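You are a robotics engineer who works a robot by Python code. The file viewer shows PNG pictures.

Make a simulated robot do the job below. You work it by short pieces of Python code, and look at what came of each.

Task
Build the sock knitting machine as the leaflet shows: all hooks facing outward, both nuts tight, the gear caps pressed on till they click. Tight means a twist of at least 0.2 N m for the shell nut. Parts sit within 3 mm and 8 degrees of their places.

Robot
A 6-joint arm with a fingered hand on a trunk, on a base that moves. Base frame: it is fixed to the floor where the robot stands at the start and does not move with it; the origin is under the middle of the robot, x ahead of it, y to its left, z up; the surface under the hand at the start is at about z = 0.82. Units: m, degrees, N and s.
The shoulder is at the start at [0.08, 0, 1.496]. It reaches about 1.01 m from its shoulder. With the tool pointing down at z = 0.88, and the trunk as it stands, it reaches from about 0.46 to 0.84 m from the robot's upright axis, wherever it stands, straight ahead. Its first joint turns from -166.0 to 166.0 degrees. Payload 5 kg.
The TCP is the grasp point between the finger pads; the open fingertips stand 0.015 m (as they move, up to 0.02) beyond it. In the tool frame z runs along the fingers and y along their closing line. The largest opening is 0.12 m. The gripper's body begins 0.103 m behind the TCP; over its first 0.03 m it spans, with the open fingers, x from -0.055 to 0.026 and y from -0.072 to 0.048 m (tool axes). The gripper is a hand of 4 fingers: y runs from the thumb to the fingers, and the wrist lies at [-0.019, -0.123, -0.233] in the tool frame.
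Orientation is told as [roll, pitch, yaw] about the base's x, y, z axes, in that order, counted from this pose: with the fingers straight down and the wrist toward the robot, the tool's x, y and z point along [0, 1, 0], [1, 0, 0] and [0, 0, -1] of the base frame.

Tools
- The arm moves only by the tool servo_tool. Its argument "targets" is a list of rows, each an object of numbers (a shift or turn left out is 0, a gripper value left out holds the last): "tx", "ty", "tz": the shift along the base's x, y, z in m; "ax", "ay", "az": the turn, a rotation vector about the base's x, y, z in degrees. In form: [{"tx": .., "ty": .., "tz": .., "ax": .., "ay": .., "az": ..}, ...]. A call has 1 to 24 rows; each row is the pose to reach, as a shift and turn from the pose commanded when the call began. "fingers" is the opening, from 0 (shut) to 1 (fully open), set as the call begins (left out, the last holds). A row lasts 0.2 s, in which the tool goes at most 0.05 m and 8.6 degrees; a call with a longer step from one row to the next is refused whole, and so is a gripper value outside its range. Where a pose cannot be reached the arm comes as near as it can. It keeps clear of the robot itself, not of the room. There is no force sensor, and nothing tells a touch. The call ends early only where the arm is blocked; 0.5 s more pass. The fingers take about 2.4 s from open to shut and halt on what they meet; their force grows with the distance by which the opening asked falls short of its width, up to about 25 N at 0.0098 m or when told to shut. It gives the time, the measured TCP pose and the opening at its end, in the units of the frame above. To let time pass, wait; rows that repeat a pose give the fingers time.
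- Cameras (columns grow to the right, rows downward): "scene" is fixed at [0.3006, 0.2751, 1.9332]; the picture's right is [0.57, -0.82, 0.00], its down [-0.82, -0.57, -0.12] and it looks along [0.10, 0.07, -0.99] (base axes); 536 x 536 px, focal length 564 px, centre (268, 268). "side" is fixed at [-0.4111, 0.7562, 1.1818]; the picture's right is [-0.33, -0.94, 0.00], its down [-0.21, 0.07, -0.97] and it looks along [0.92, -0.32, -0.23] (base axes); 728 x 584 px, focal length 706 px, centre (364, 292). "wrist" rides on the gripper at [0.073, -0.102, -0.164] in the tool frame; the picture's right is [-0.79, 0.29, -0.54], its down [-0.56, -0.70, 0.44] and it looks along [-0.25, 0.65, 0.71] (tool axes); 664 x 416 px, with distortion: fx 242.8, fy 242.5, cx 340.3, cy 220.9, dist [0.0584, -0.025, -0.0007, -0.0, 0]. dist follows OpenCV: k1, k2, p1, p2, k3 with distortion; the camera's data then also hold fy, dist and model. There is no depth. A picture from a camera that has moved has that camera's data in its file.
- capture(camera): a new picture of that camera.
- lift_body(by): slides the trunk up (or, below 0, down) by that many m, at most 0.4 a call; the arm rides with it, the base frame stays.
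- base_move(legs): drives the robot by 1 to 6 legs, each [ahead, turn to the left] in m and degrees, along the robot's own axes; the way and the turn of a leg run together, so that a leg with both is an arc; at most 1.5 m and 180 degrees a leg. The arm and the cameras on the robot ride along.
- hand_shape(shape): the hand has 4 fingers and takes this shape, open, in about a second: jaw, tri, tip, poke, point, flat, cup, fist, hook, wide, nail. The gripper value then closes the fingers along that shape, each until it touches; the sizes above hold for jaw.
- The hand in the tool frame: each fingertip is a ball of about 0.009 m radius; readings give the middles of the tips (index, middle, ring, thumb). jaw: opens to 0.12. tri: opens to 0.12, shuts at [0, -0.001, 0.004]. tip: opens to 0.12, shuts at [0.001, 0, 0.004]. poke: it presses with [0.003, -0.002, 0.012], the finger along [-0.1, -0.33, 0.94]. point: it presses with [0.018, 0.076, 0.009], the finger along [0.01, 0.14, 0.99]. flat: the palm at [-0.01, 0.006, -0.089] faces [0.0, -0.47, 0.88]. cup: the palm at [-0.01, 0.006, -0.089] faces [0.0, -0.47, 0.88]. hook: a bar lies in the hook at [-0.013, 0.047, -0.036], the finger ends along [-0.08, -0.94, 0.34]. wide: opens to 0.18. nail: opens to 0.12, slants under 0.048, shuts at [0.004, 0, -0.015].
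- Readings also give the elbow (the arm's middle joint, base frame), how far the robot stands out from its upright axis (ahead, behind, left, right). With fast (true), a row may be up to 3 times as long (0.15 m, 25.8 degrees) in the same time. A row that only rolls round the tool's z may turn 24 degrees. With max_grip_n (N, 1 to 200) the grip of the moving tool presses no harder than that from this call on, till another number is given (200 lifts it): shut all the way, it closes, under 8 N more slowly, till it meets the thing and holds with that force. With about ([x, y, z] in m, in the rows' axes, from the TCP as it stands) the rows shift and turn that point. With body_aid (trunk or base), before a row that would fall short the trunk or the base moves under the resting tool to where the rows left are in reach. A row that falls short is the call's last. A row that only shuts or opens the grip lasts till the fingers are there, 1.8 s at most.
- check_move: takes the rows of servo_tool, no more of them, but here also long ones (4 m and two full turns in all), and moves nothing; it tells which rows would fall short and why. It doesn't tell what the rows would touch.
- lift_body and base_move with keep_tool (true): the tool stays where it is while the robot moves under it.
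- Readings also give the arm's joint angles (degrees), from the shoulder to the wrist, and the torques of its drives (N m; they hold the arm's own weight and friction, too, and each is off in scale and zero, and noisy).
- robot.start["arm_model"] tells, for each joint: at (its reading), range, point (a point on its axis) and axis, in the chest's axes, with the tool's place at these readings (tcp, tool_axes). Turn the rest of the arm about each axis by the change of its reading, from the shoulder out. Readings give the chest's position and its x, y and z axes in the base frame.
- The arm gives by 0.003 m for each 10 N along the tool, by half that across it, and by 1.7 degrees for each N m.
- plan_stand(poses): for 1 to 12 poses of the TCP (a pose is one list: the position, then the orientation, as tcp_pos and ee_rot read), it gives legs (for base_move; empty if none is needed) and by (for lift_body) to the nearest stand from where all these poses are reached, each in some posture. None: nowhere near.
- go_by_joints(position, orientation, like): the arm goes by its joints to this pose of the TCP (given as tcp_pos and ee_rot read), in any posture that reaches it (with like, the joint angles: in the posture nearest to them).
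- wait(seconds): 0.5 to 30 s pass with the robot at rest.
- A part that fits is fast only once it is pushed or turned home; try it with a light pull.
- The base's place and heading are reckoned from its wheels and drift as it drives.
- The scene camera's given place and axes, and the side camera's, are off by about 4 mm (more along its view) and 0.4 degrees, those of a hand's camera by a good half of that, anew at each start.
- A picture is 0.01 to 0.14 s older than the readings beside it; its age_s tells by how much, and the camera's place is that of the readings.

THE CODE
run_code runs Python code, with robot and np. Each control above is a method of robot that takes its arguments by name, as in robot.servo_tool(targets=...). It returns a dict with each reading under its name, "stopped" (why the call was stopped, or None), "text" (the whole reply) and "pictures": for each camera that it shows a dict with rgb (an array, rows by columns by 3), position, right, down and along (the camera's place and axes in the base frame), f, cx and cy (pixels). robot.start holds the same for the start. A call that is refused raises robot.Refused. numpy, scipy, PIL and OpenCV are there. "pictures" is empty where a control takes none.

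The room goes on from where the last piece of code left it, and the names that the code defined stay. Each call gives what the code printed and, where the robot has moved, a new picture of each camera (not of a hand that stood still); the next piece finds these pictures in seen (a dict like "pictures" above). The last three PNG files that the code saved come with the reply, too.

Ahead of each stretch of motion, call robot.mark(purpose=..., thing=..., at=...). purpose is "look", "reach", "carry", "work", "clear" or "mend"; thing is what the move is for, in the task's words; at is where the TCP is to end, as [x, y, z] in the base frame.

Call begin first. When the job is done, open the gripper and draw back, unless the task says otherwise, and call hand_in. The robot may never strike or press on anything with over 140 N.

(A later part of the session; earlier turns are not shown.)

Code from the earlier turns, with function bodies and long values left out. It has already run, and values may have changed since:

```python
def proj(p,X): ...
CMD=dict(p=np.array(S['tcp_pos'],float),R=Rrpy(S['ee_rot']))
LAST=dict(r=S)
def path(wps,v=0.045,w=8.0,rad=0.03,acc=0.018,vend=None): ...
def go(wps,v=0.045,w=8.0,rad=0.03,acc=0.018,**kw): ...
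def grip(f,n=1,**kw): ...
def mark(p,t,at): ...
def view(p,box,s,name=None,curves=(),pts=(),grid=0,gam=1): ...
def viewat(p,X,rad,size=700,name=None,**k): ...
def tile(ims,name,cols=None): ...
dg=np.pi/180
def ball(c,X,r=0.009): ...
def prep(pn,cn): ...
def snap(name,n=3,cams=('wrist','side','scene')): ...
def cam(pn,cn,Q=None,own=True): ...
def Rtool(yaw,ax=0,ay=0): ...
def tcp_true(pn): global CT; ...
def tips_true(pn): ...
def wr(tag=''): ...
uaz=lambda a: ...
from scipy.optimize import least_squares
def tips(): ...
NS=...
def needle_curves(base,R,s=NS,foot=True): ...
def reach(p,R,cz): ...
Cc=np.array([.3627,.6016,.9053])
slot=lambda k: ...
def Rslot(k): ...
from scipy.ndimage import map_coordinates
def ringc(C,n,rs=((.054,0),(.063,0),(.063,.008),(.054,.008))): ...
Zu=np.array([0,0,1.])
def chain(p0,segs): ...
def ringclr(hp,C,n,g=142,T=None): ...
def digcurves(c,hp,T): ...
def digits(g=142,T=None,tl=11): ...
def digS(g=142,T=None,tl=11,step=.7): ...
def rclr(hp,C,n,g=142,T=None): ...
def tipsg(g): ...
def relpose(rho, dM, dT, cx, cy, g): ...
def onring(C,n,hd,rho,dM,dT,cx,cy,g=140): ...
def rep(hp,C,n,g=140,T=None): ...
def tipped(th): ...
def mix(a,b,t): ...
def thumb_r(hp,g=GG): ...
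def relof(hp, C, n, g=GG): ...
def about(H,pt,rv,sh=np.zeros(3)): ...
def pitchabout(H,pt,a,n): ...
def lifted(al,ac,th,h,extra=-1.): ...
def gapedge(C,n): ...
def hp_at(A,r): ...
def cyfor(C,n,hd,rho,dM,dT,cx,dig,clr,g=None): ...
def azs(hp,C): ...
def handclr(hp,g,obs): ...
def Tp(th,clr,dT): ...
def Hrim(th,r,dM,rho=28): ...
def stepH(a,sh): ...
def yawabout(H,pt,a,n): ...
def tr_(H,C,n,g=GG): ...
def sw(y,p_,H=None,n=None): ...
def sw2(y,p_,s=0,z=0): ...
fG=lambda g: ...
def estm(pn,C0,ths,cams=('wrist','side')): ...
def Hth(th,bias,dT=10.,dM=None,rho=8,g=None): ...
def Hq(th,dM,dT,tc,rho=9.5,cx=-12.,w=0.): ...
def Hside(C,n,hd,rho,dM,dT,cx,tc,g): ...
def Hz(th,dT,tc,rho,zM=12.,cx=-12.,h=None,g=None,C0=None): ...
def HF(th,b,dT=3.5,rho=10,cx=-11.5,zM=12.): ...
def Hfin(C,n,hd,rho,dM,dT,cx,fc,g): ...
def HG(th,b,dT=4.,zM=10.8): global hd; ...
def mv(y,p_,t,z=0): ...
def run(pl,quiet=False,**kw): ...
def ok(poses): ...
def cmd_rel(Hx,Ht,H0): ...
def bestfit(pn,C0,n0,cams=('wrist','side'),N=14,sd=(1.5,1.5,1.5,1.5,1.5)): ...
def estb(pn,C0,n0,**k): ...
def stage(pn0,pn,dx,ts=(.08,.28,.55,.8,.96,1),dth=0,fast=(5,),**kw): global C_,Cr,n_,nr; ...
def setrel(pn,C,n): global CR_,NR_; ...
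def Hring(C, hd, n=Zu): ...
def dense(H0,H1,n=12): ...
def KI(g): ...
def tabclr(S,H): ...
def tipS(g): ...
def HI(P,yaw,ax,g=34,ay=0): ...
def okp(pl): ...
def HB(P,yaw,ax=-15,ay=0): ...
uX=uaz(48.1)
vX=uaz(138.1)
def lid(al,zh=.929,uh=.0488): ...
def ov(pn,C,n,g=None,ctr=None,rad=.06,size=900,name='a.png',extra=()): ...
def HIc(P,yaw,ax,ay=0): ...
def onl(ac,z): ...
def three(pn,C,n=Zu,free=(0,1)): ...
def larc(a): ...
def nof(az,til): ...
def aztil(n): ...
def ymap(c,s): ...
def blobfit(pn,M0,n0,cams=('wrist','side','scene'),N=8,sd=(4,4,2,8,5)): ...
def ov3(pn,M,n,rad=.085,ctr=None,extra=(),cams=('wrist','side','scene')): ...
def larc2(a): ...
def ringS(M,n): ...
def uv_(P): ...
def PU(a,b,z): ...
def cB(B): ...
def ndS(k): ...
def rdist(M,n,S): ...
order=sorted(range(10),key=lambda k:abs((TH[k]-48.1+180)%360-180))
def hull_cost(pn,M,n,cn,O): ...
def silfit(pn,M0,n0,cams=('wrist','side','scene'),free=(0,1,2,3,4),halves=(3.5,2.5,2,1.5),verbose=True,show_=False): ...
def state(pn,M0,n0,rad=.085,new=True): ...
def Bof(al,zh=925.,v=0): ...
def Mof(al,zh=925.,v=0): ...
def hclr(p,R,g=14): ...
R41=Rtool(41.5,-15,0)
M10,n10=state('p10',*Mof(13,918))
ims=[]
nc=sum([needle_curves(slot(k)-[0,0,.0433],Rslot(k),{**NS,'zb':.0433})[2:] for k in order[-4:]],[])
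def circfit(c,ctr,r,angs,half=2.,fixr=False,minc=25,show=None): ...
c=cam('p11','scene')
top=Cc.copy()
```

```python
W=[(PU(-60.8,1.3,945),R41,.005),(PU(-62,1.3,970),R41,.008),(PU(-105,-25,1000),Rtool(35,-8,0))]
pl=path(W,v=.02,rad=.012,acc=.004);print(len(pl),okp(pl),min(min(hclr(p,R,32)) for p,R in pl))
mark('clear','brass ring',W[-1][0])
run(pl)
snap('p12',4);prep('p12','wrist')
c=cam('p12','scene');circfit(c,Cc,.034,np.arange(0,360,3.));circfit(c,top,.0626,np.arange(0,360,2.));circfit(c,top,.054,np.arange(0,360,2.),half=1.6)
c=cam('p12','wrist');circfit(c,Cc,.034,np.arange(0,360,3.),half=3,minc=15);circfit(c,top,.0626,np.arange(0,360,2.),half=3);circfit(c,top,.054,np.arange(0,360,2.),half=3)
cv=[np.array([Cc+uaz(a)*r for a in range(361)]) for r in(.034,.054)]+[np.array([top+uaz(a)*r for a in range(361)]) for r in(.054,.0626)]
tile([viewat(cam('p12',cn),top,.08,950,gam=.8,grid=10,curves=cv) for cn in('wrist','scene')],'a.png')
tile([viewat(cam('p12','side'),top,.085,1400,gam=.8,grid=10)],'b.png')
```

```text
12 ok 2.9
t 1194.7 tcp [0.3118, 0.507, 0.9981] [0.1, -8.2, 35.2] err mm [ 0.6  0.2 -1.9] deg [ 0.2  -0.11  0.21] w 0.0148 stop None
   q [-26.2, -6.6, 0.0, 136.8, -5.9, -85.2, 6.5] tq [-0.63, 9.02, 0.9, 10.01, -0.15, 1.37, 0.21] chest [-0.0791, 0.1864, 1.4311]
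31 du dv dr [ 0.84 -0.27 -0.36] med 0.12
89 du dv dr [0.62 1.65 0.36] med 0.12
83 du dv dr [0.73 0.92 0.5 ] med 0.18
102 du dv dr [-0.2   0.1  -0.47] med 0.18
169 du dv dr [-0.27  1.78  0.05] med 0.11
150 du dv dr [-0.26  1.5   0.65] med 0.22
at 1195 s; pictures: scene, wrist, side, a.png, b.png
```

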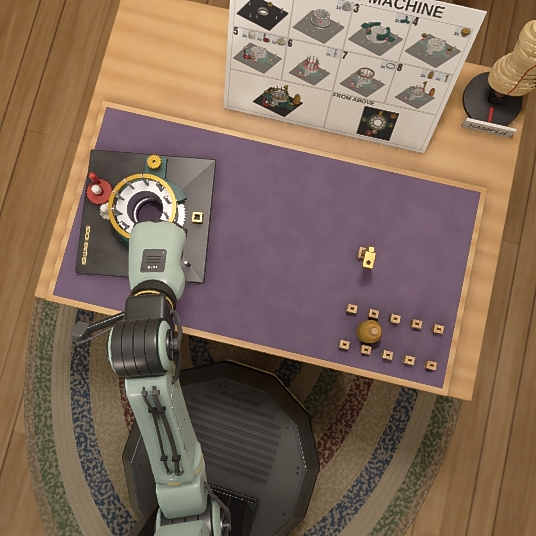

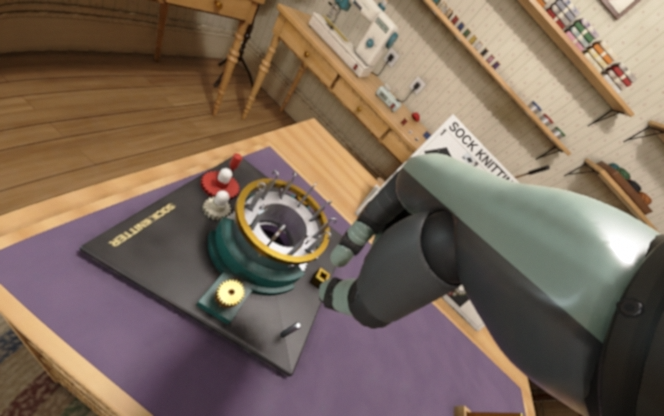

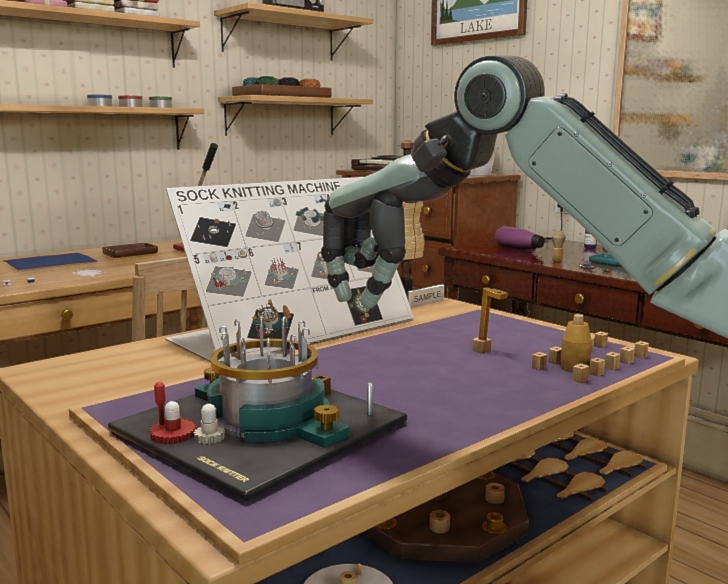

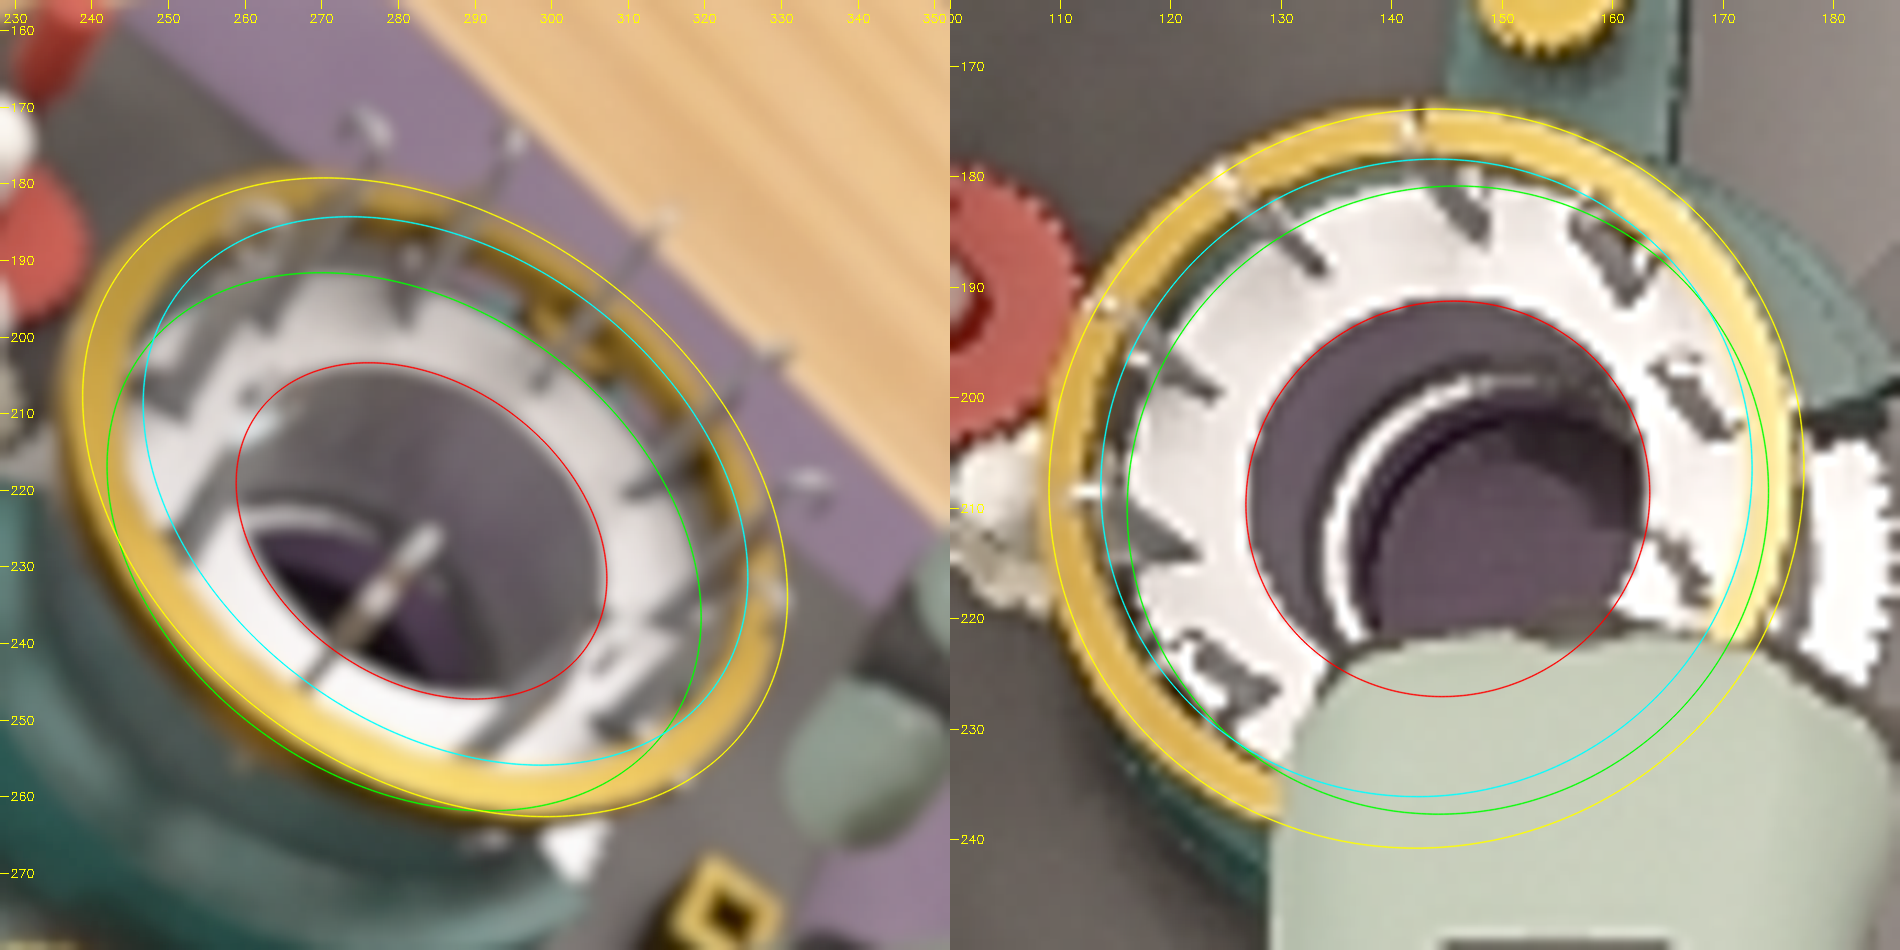

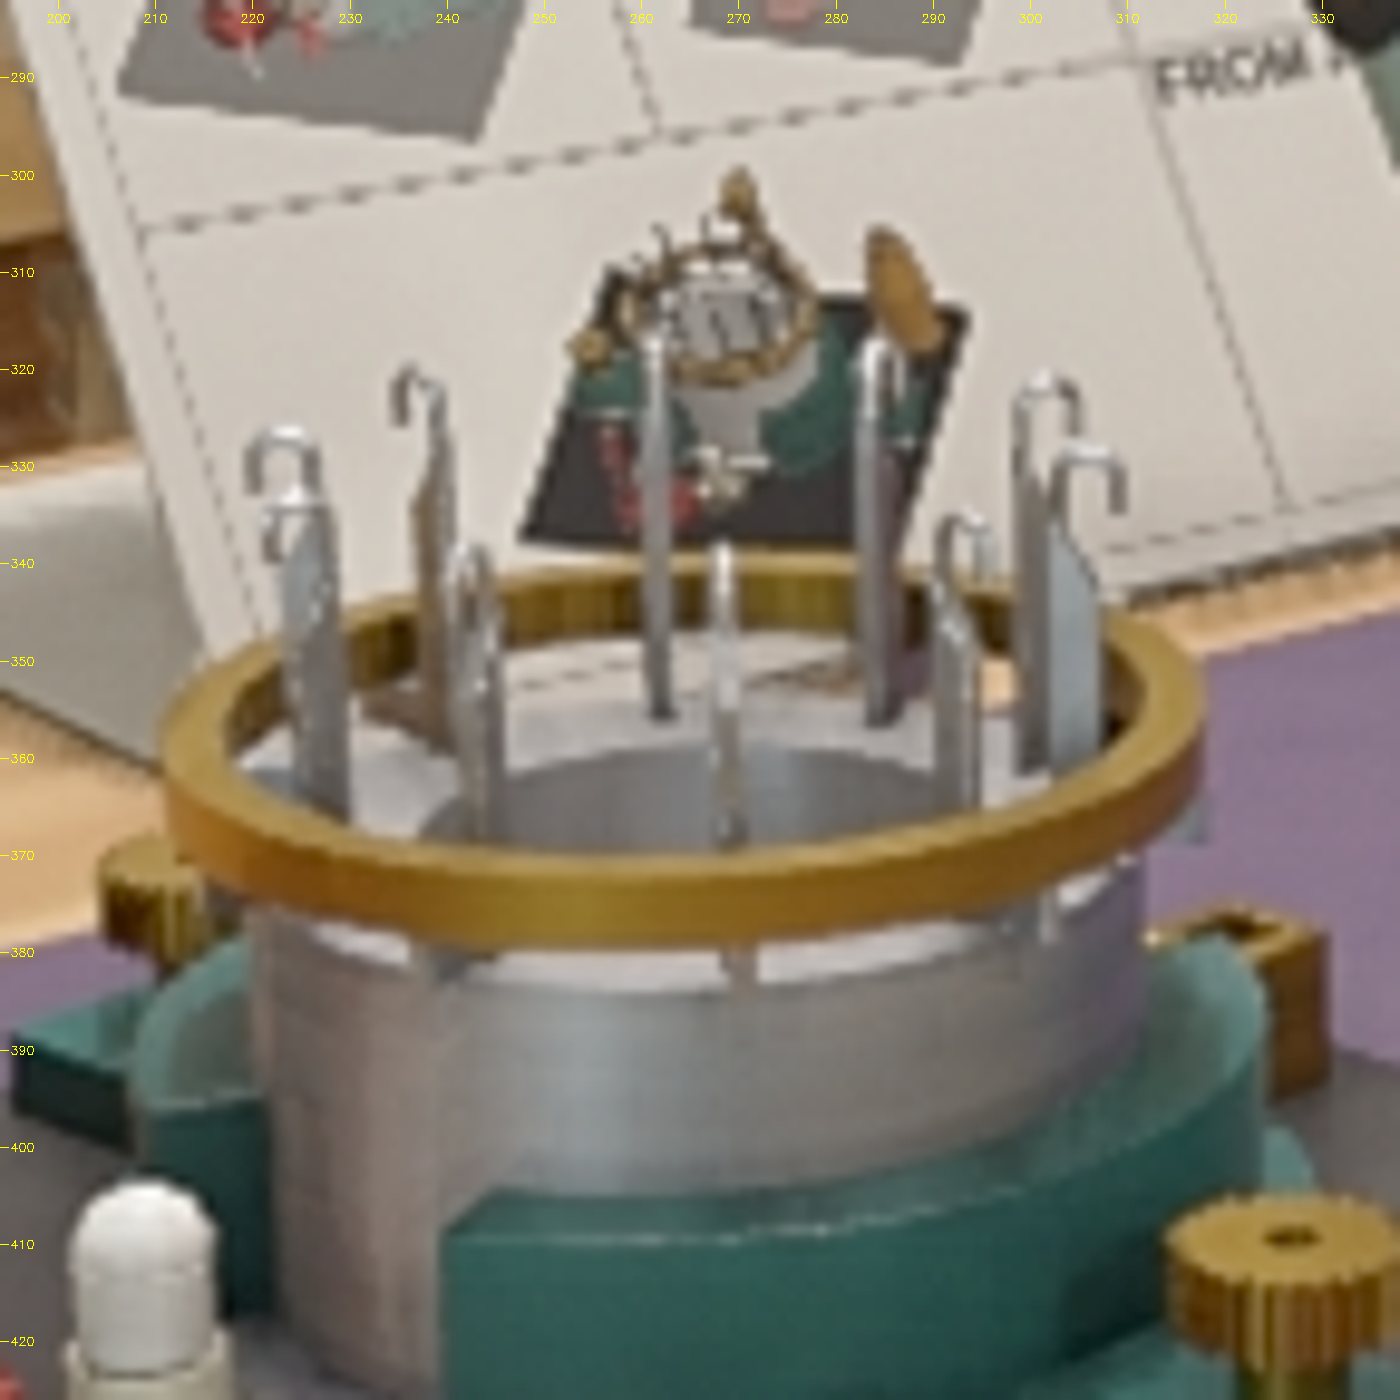

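```python
CN=np.array([.4194,.129,.833]);PIN=np.array([.325,.4852,.8465])
def hc(ctr,r,z): return np.array([[ctr[0]+r*np.cos(a*dg),ctr[1]+r*np.sin(a*dg),z] for a in range(0,361,6)])
def cone_curves(B): return [hc(B,r,B[2]+z) for r,z in((.0215,0),(.0215,.045),(.0145,.069),(.007,.081))]
ims=[viewat(cam(pn,cn),CN+Zu*.04,.06,660,gam=.8,grid=10,curves=cone_curves(CN)) for pn,cn in(('p12','side'),('p12','scene'),('p4','wrist'))]
ims+=[viewat(cam(pn,cn),PIN+Zu*.02,.03,660,gam=.8,grid=10,curves=[hc(PIN,.003,.8465),hc(PIN,.003,.885)]) for pn,cn in(('p12','side'),('p12','wrist'),('p11','wrist'))]
tile(ims,'a.png',3)
MS=np.array([.5376,.2209,.833])
tile([viewat(cam(pn,cn),MS+Zu*.06,.07,660,gam=.8,grid=10) for pn,cn in(('p12','side'),('p12','scene'),('p5','wrist'))],'b.png')
```

```text
at 1195 s; pictures: a.png, b.png
```

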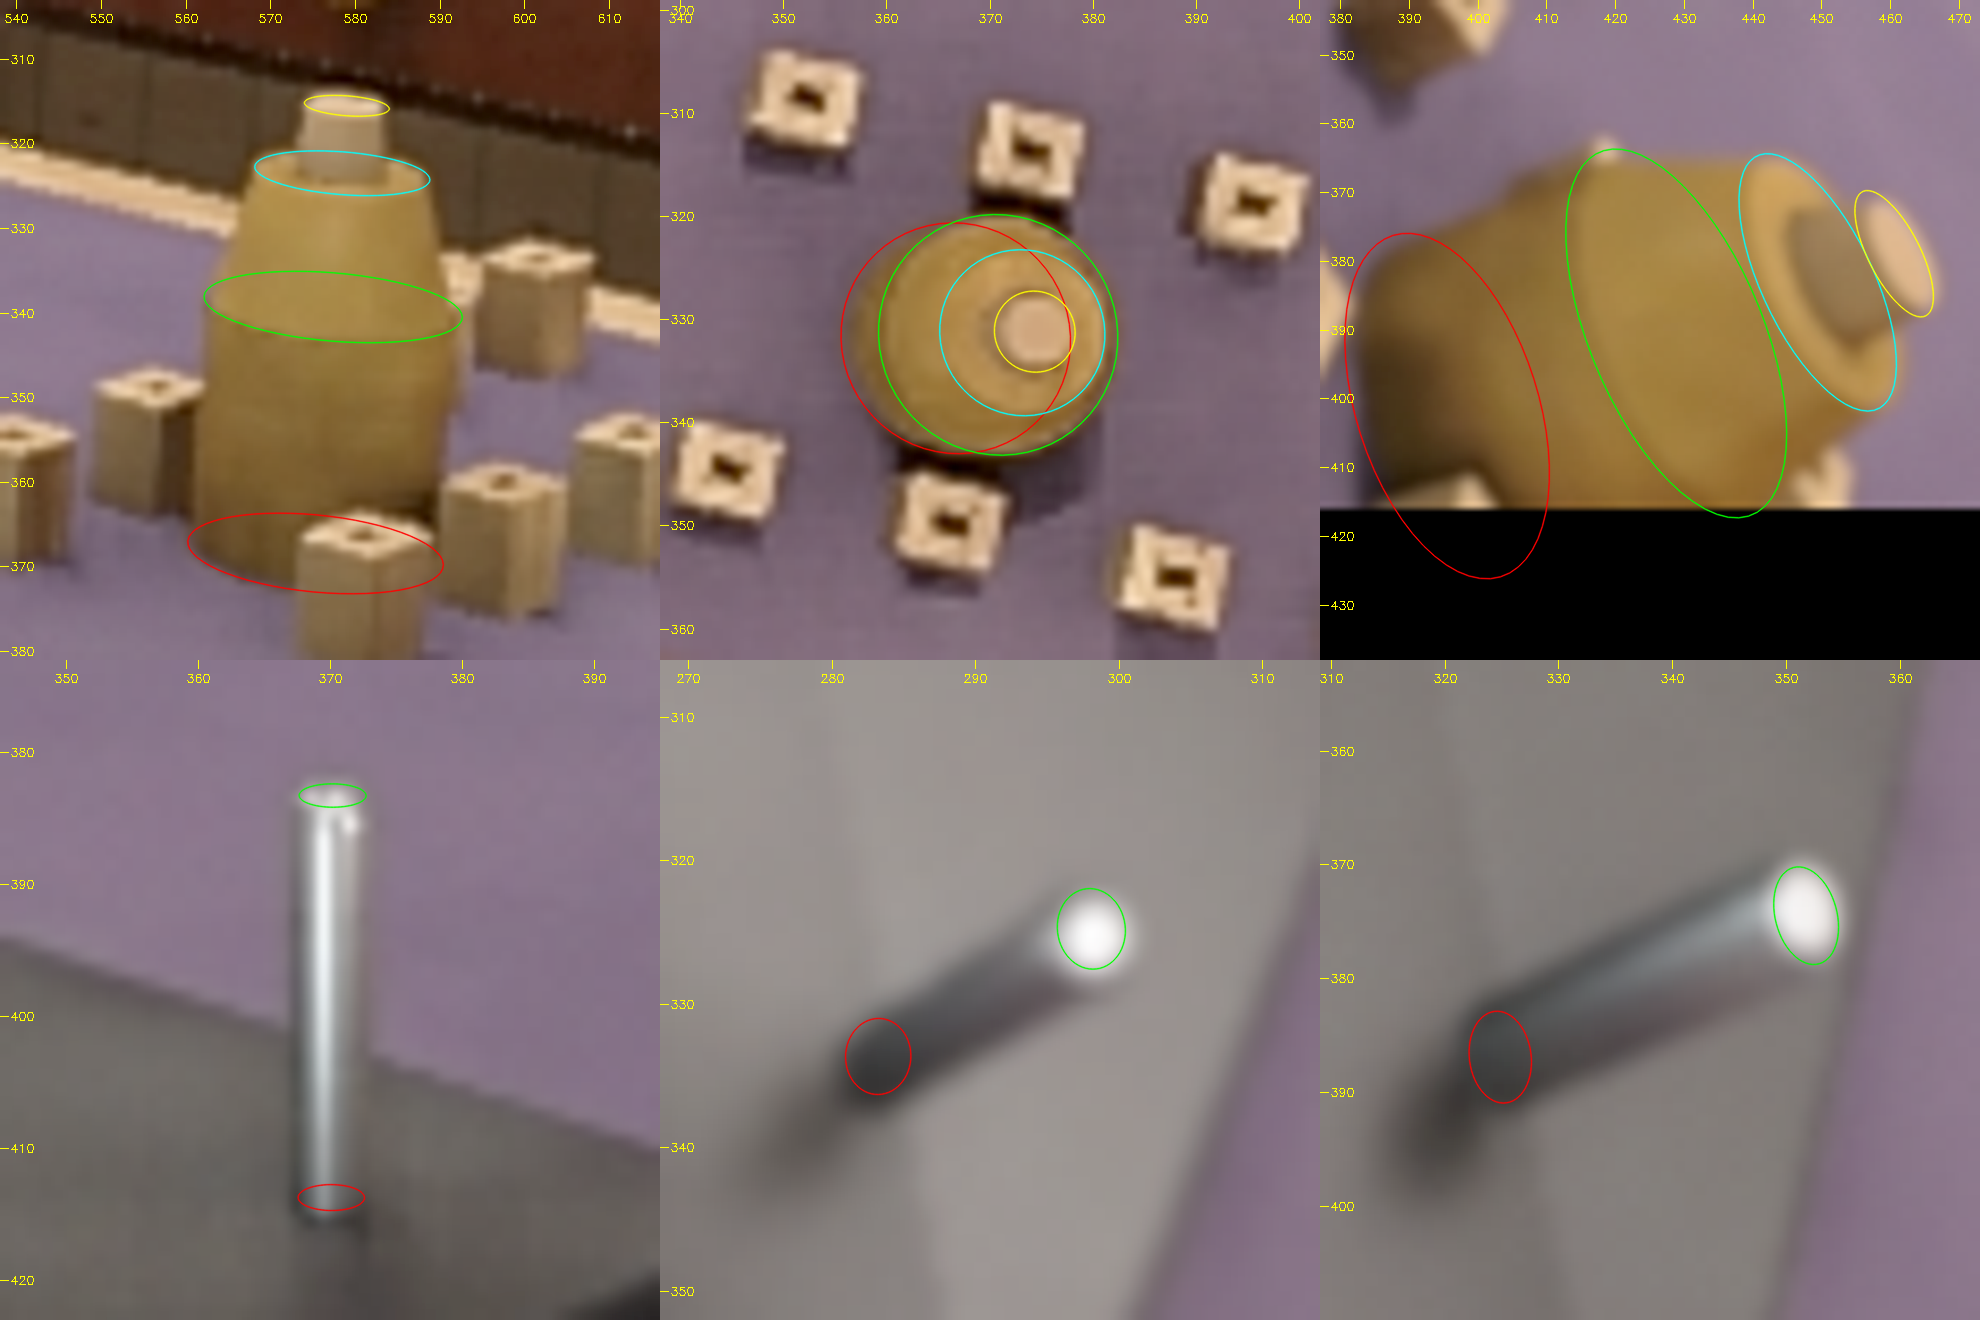

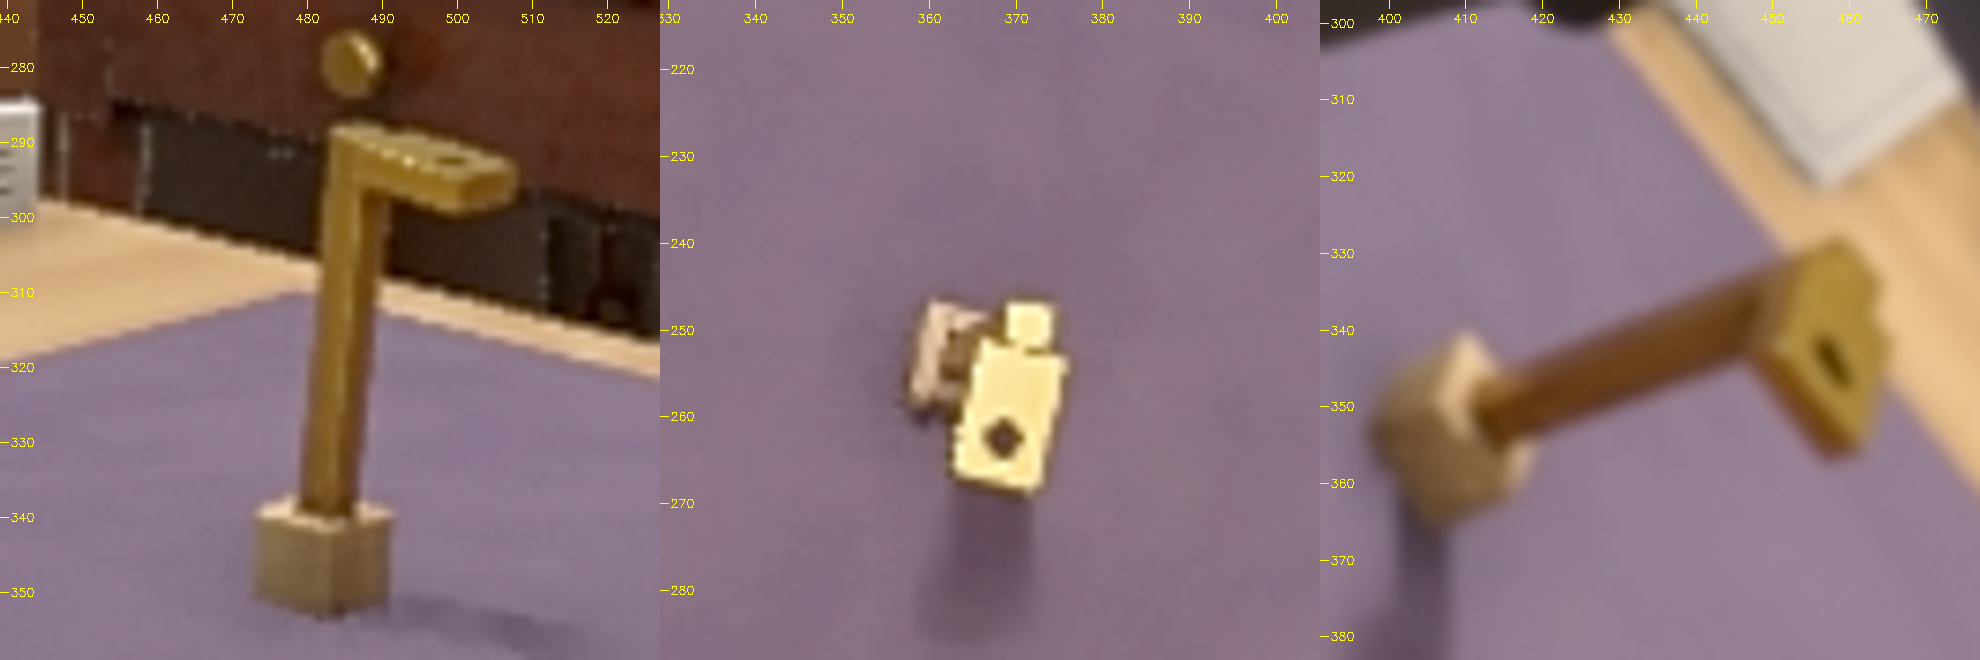

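```python
RC=Rtool(8,0,0);KC=np.array([0,.001,.004])
gC=CN+Zu*.037-RC@KC
dI=np.array([-.0005,-.0013,-.001])
W=[(np.array([.385,.24,.975]),Rtool(14,0,0)),(gC-dI+Zu*.07,RC),(gC-dI+Zu*.022,RC,.012)]
pl=path(W,v=.042,rad=.04,acc=.012);print(len(pl),okp(pl+[(gC-dI,RC)]),np.round(reach(PIN+Zu*.041,RC,1.431)[0]),np.round(reach(PIN+Zu*.1,RC,1.431)[0]))
mark('reach','yarn cone',gC)
LAST['r']=robot.hand_shape(shape='tri')
run(pl,fingers=.53,max_grip_n=7)
snap('c0',3);prep('c0','wrist');T=tips_true('c0');print(np.round(np.array(LAST['r']['fingertips'])*1e3,1),np.round((T-CN)*1e3,1))
tile([viewat(cam('c0',cn),CN+Zu*.05,.07,950,gam=.8,grid=10,curves=cone_curves(CN)+[ball(cam('c0',cn),t) for t in T]) for cn in('wrist','side')],'a.png')
```

```text
16 ok 27.0 19.0
t 1199.7 tcp [0.42, 0.1298, 0.8982] [-0.2, -0.2, 8.2] err mm [ 1.1 -0.4  1.2] deg [-0.17 -0.23  0.2 ] w 0.0636 stop None
   q [38.3, -5.4, 0.0, 120.2, 17.1, -81.6, -26.6] tq [-0.4, 9.48, 0.97, 10.05, 0.68, 1.09, 0.14] chest [-0.0792, 0.1862, 1.4311]
[[ 11.7  41.2   5. ]
 [-12.4  40.6   5. ]
 [-32.4  -7.3 -64.7]
 [ -0.3 -41.9   5. ]] [[ 41.1  18.   59.4]
 [ 43.9  -5.9  59.5]
 [ -0.9 -32.3 129.1]
 [-39.4  -5.8  59.1]]
at 1200 s; pictures: scene, wrist, side, a.png
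```

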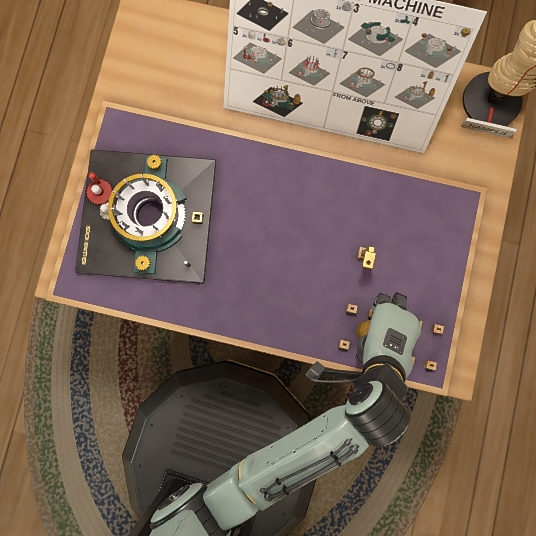

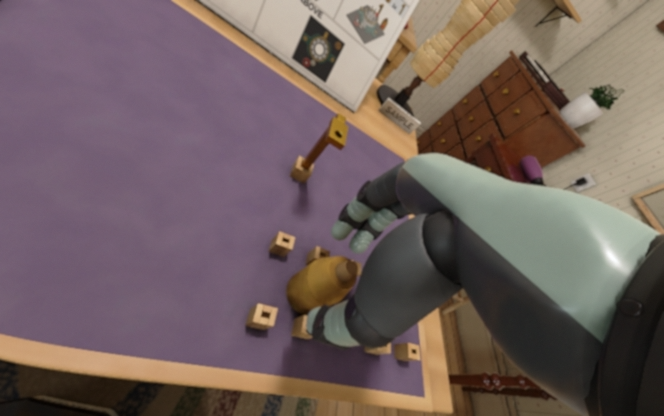

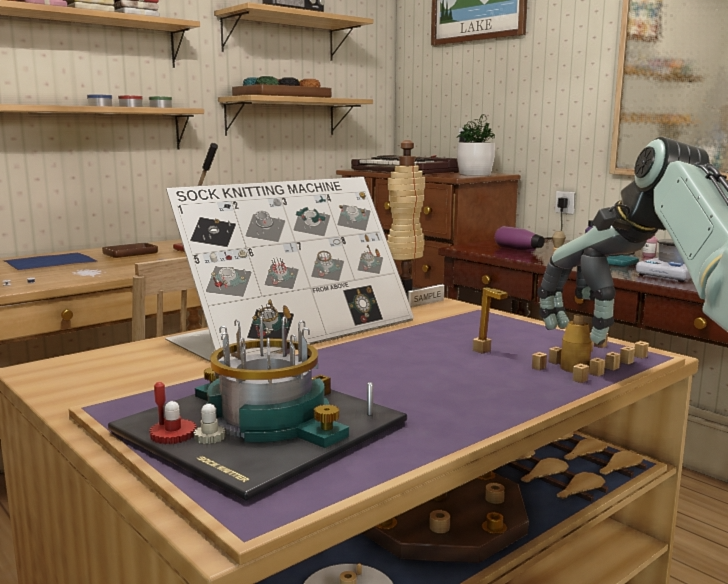

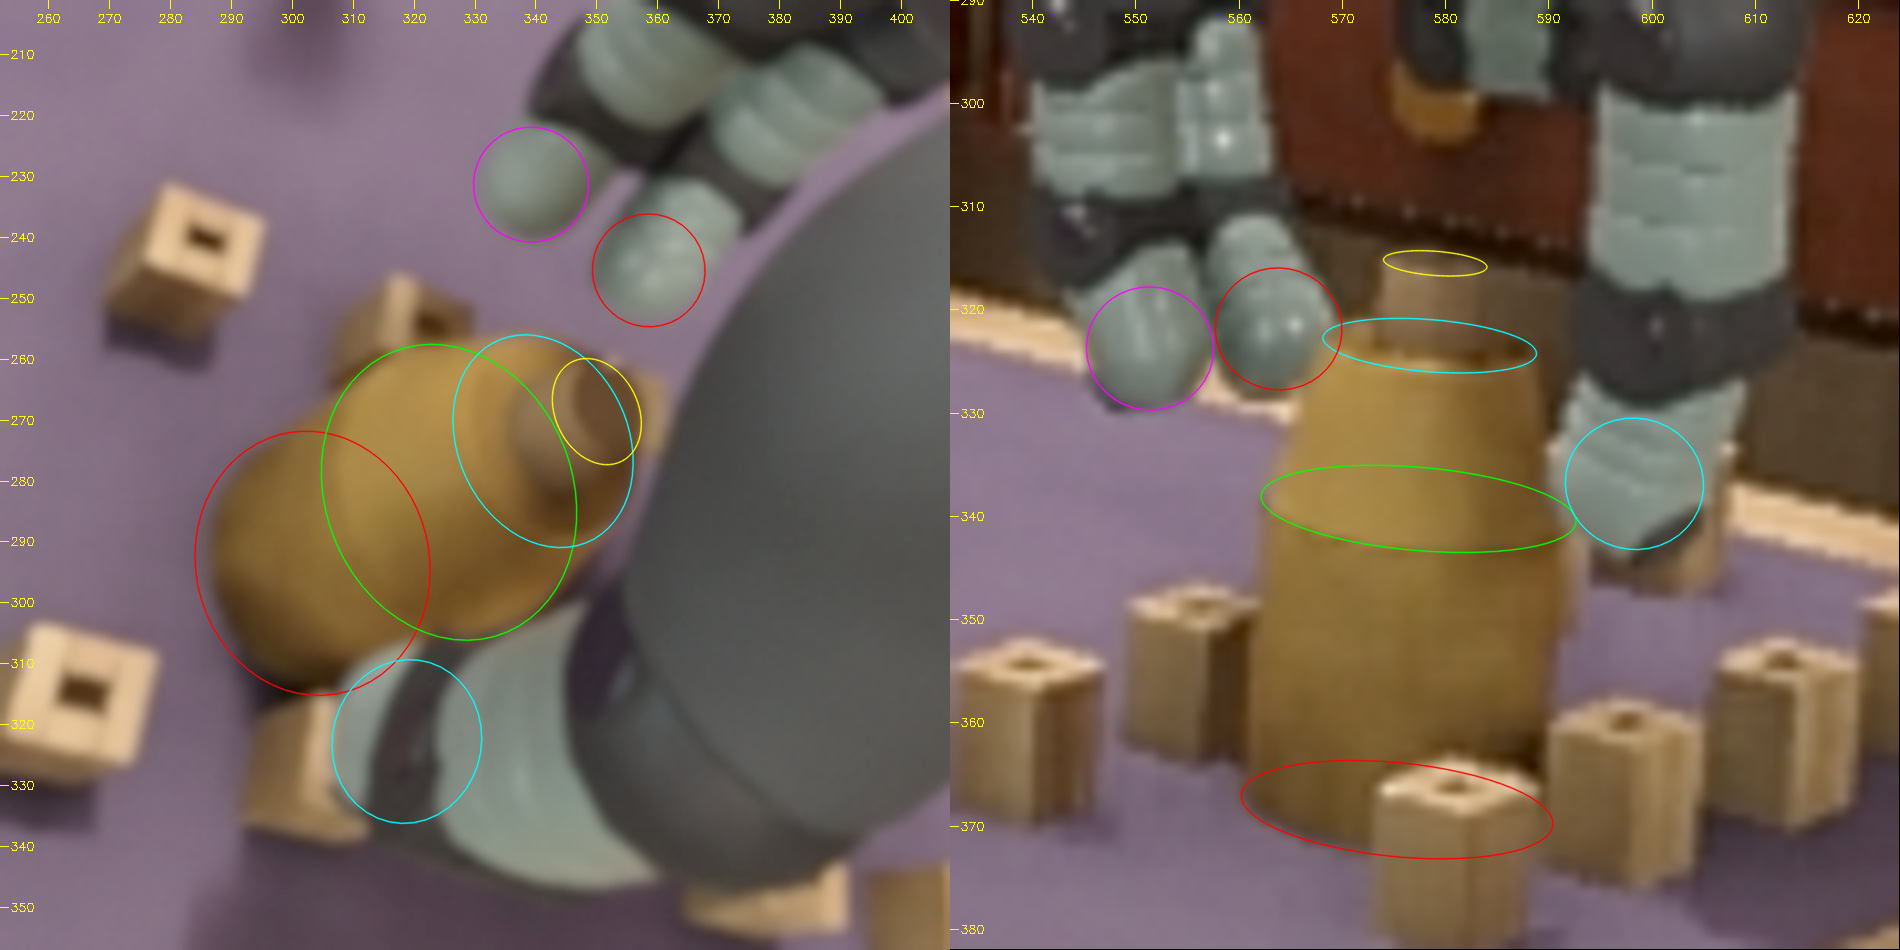

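```python
gC=CMD['p']+np.array([-.002,-.0003,-.0243])
go([(gC,RC)],v=.008,acc=.004,quiet=True)
grip(0,1,max_grip_n=7,quiet=True);print(np.round(np.array(LAST['r']['fingertips'])*1e3,1).tolist(),LAST['r']['grip_width'])
snap('c1',3);prep('c1','wrist');T=tips_true('c1');print(np.round((T-CN)*1e3,1))
tile([viewat(cam('c1',cn),CN+Zu*.04,.07,950,gam=.8,grid=10,curves=cone_curves(CN)+[ball(cam('c1',cn),t) for t in T]) for cn in('wrist','side')],'a.png')
```

```text
[[11.5, 24.5, 5.1], [-10.7, 25.4, 4.6], [-33.0, -7.9, -68.1], [-0.2, -27.7, 3.3]] 0.0342
[[ 20.4  14.8  33.3]
 [ 24.5  -7.   33.9]
 [ -5.6 -33.5 106.6]
 [-29.6  -4.1  35. ]]
at 1203 s; pictures: scene, wrist, side, a.png
```

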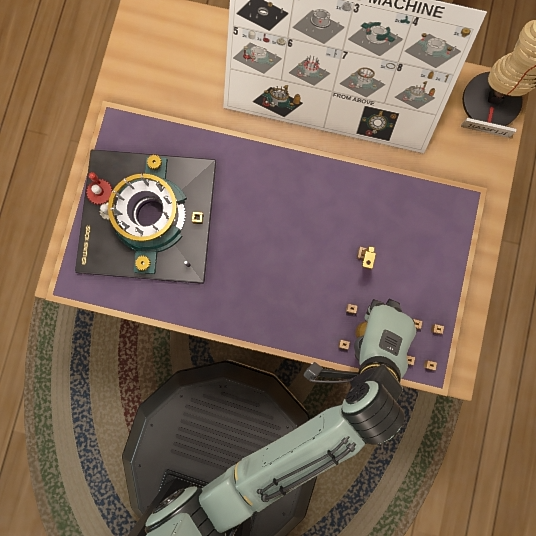

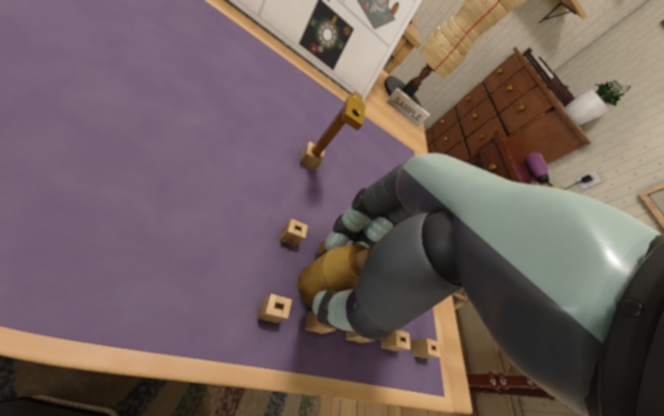

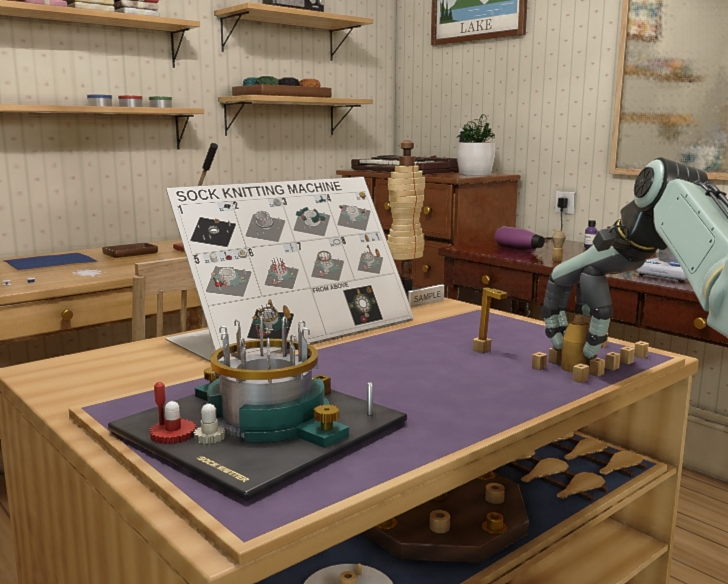

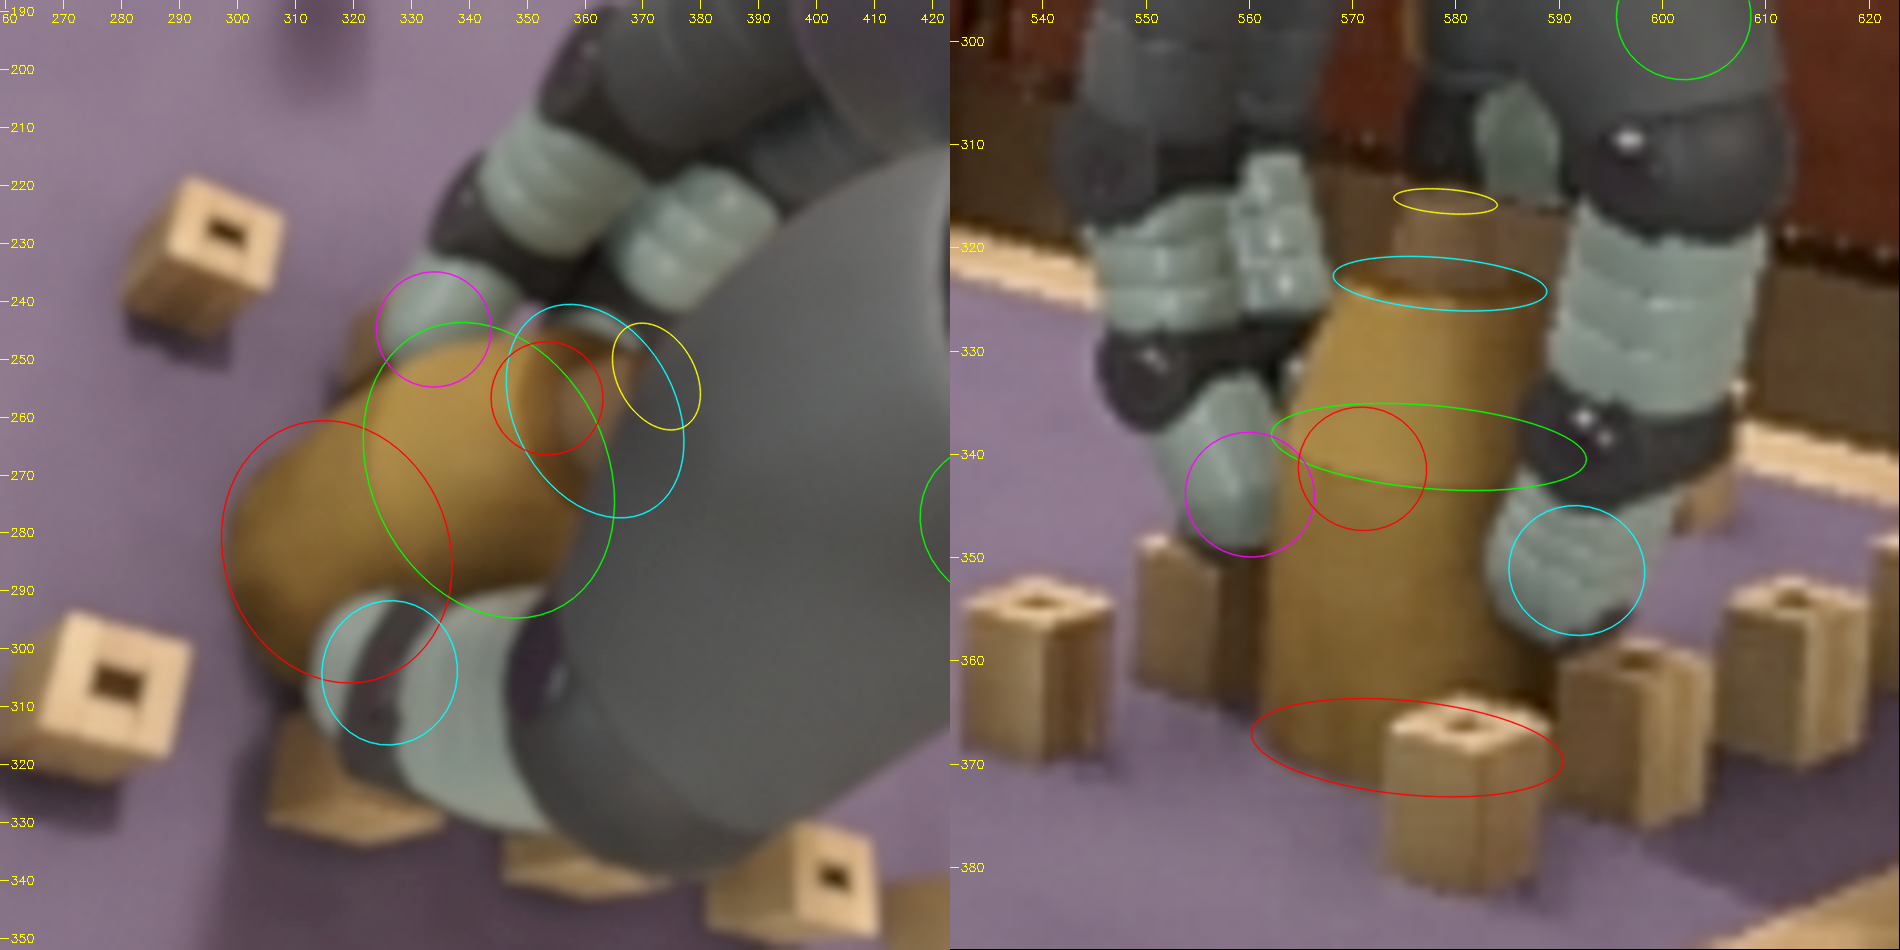

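```python
mark('carry','yarn cone',PIN+Zu*.039)
go([(CMD['p']+Zu*.034,RC)],v=.010,acc=.004,quiet=True);print(np.round(np.array(LAST['r']['fingertips'])*1e3,1).tolist(),LAST['r']['grip_width'])
snap('c2',3);prep('c2','wrist');T=tips_true('c2');H=tcp_true('c2');H1=tcp_true('c1');B2=H[0]+H[1]@(H1[1].T@(CN-H1[0]));print(np.round(H1[1].T@(CN-H1[0])*1e3,1))
tile([viewat(cam('c2',cn),B2+Zu*.03,.06,950,gam=.8,grid=10,curves=cone_curves(B2)) for cn in('wrist','side')],'a.png')
```

```text
[[11.5, 24.5, 5.1], [-10.7, 25.4, 4.6], [-33.2, -4.7, -77.2], [1.4, -28.2, 3.8]] 0.0326
[-0.2  2.1 38.4]
at 1204 s; pictures: scene, wrist, side, a.png
```

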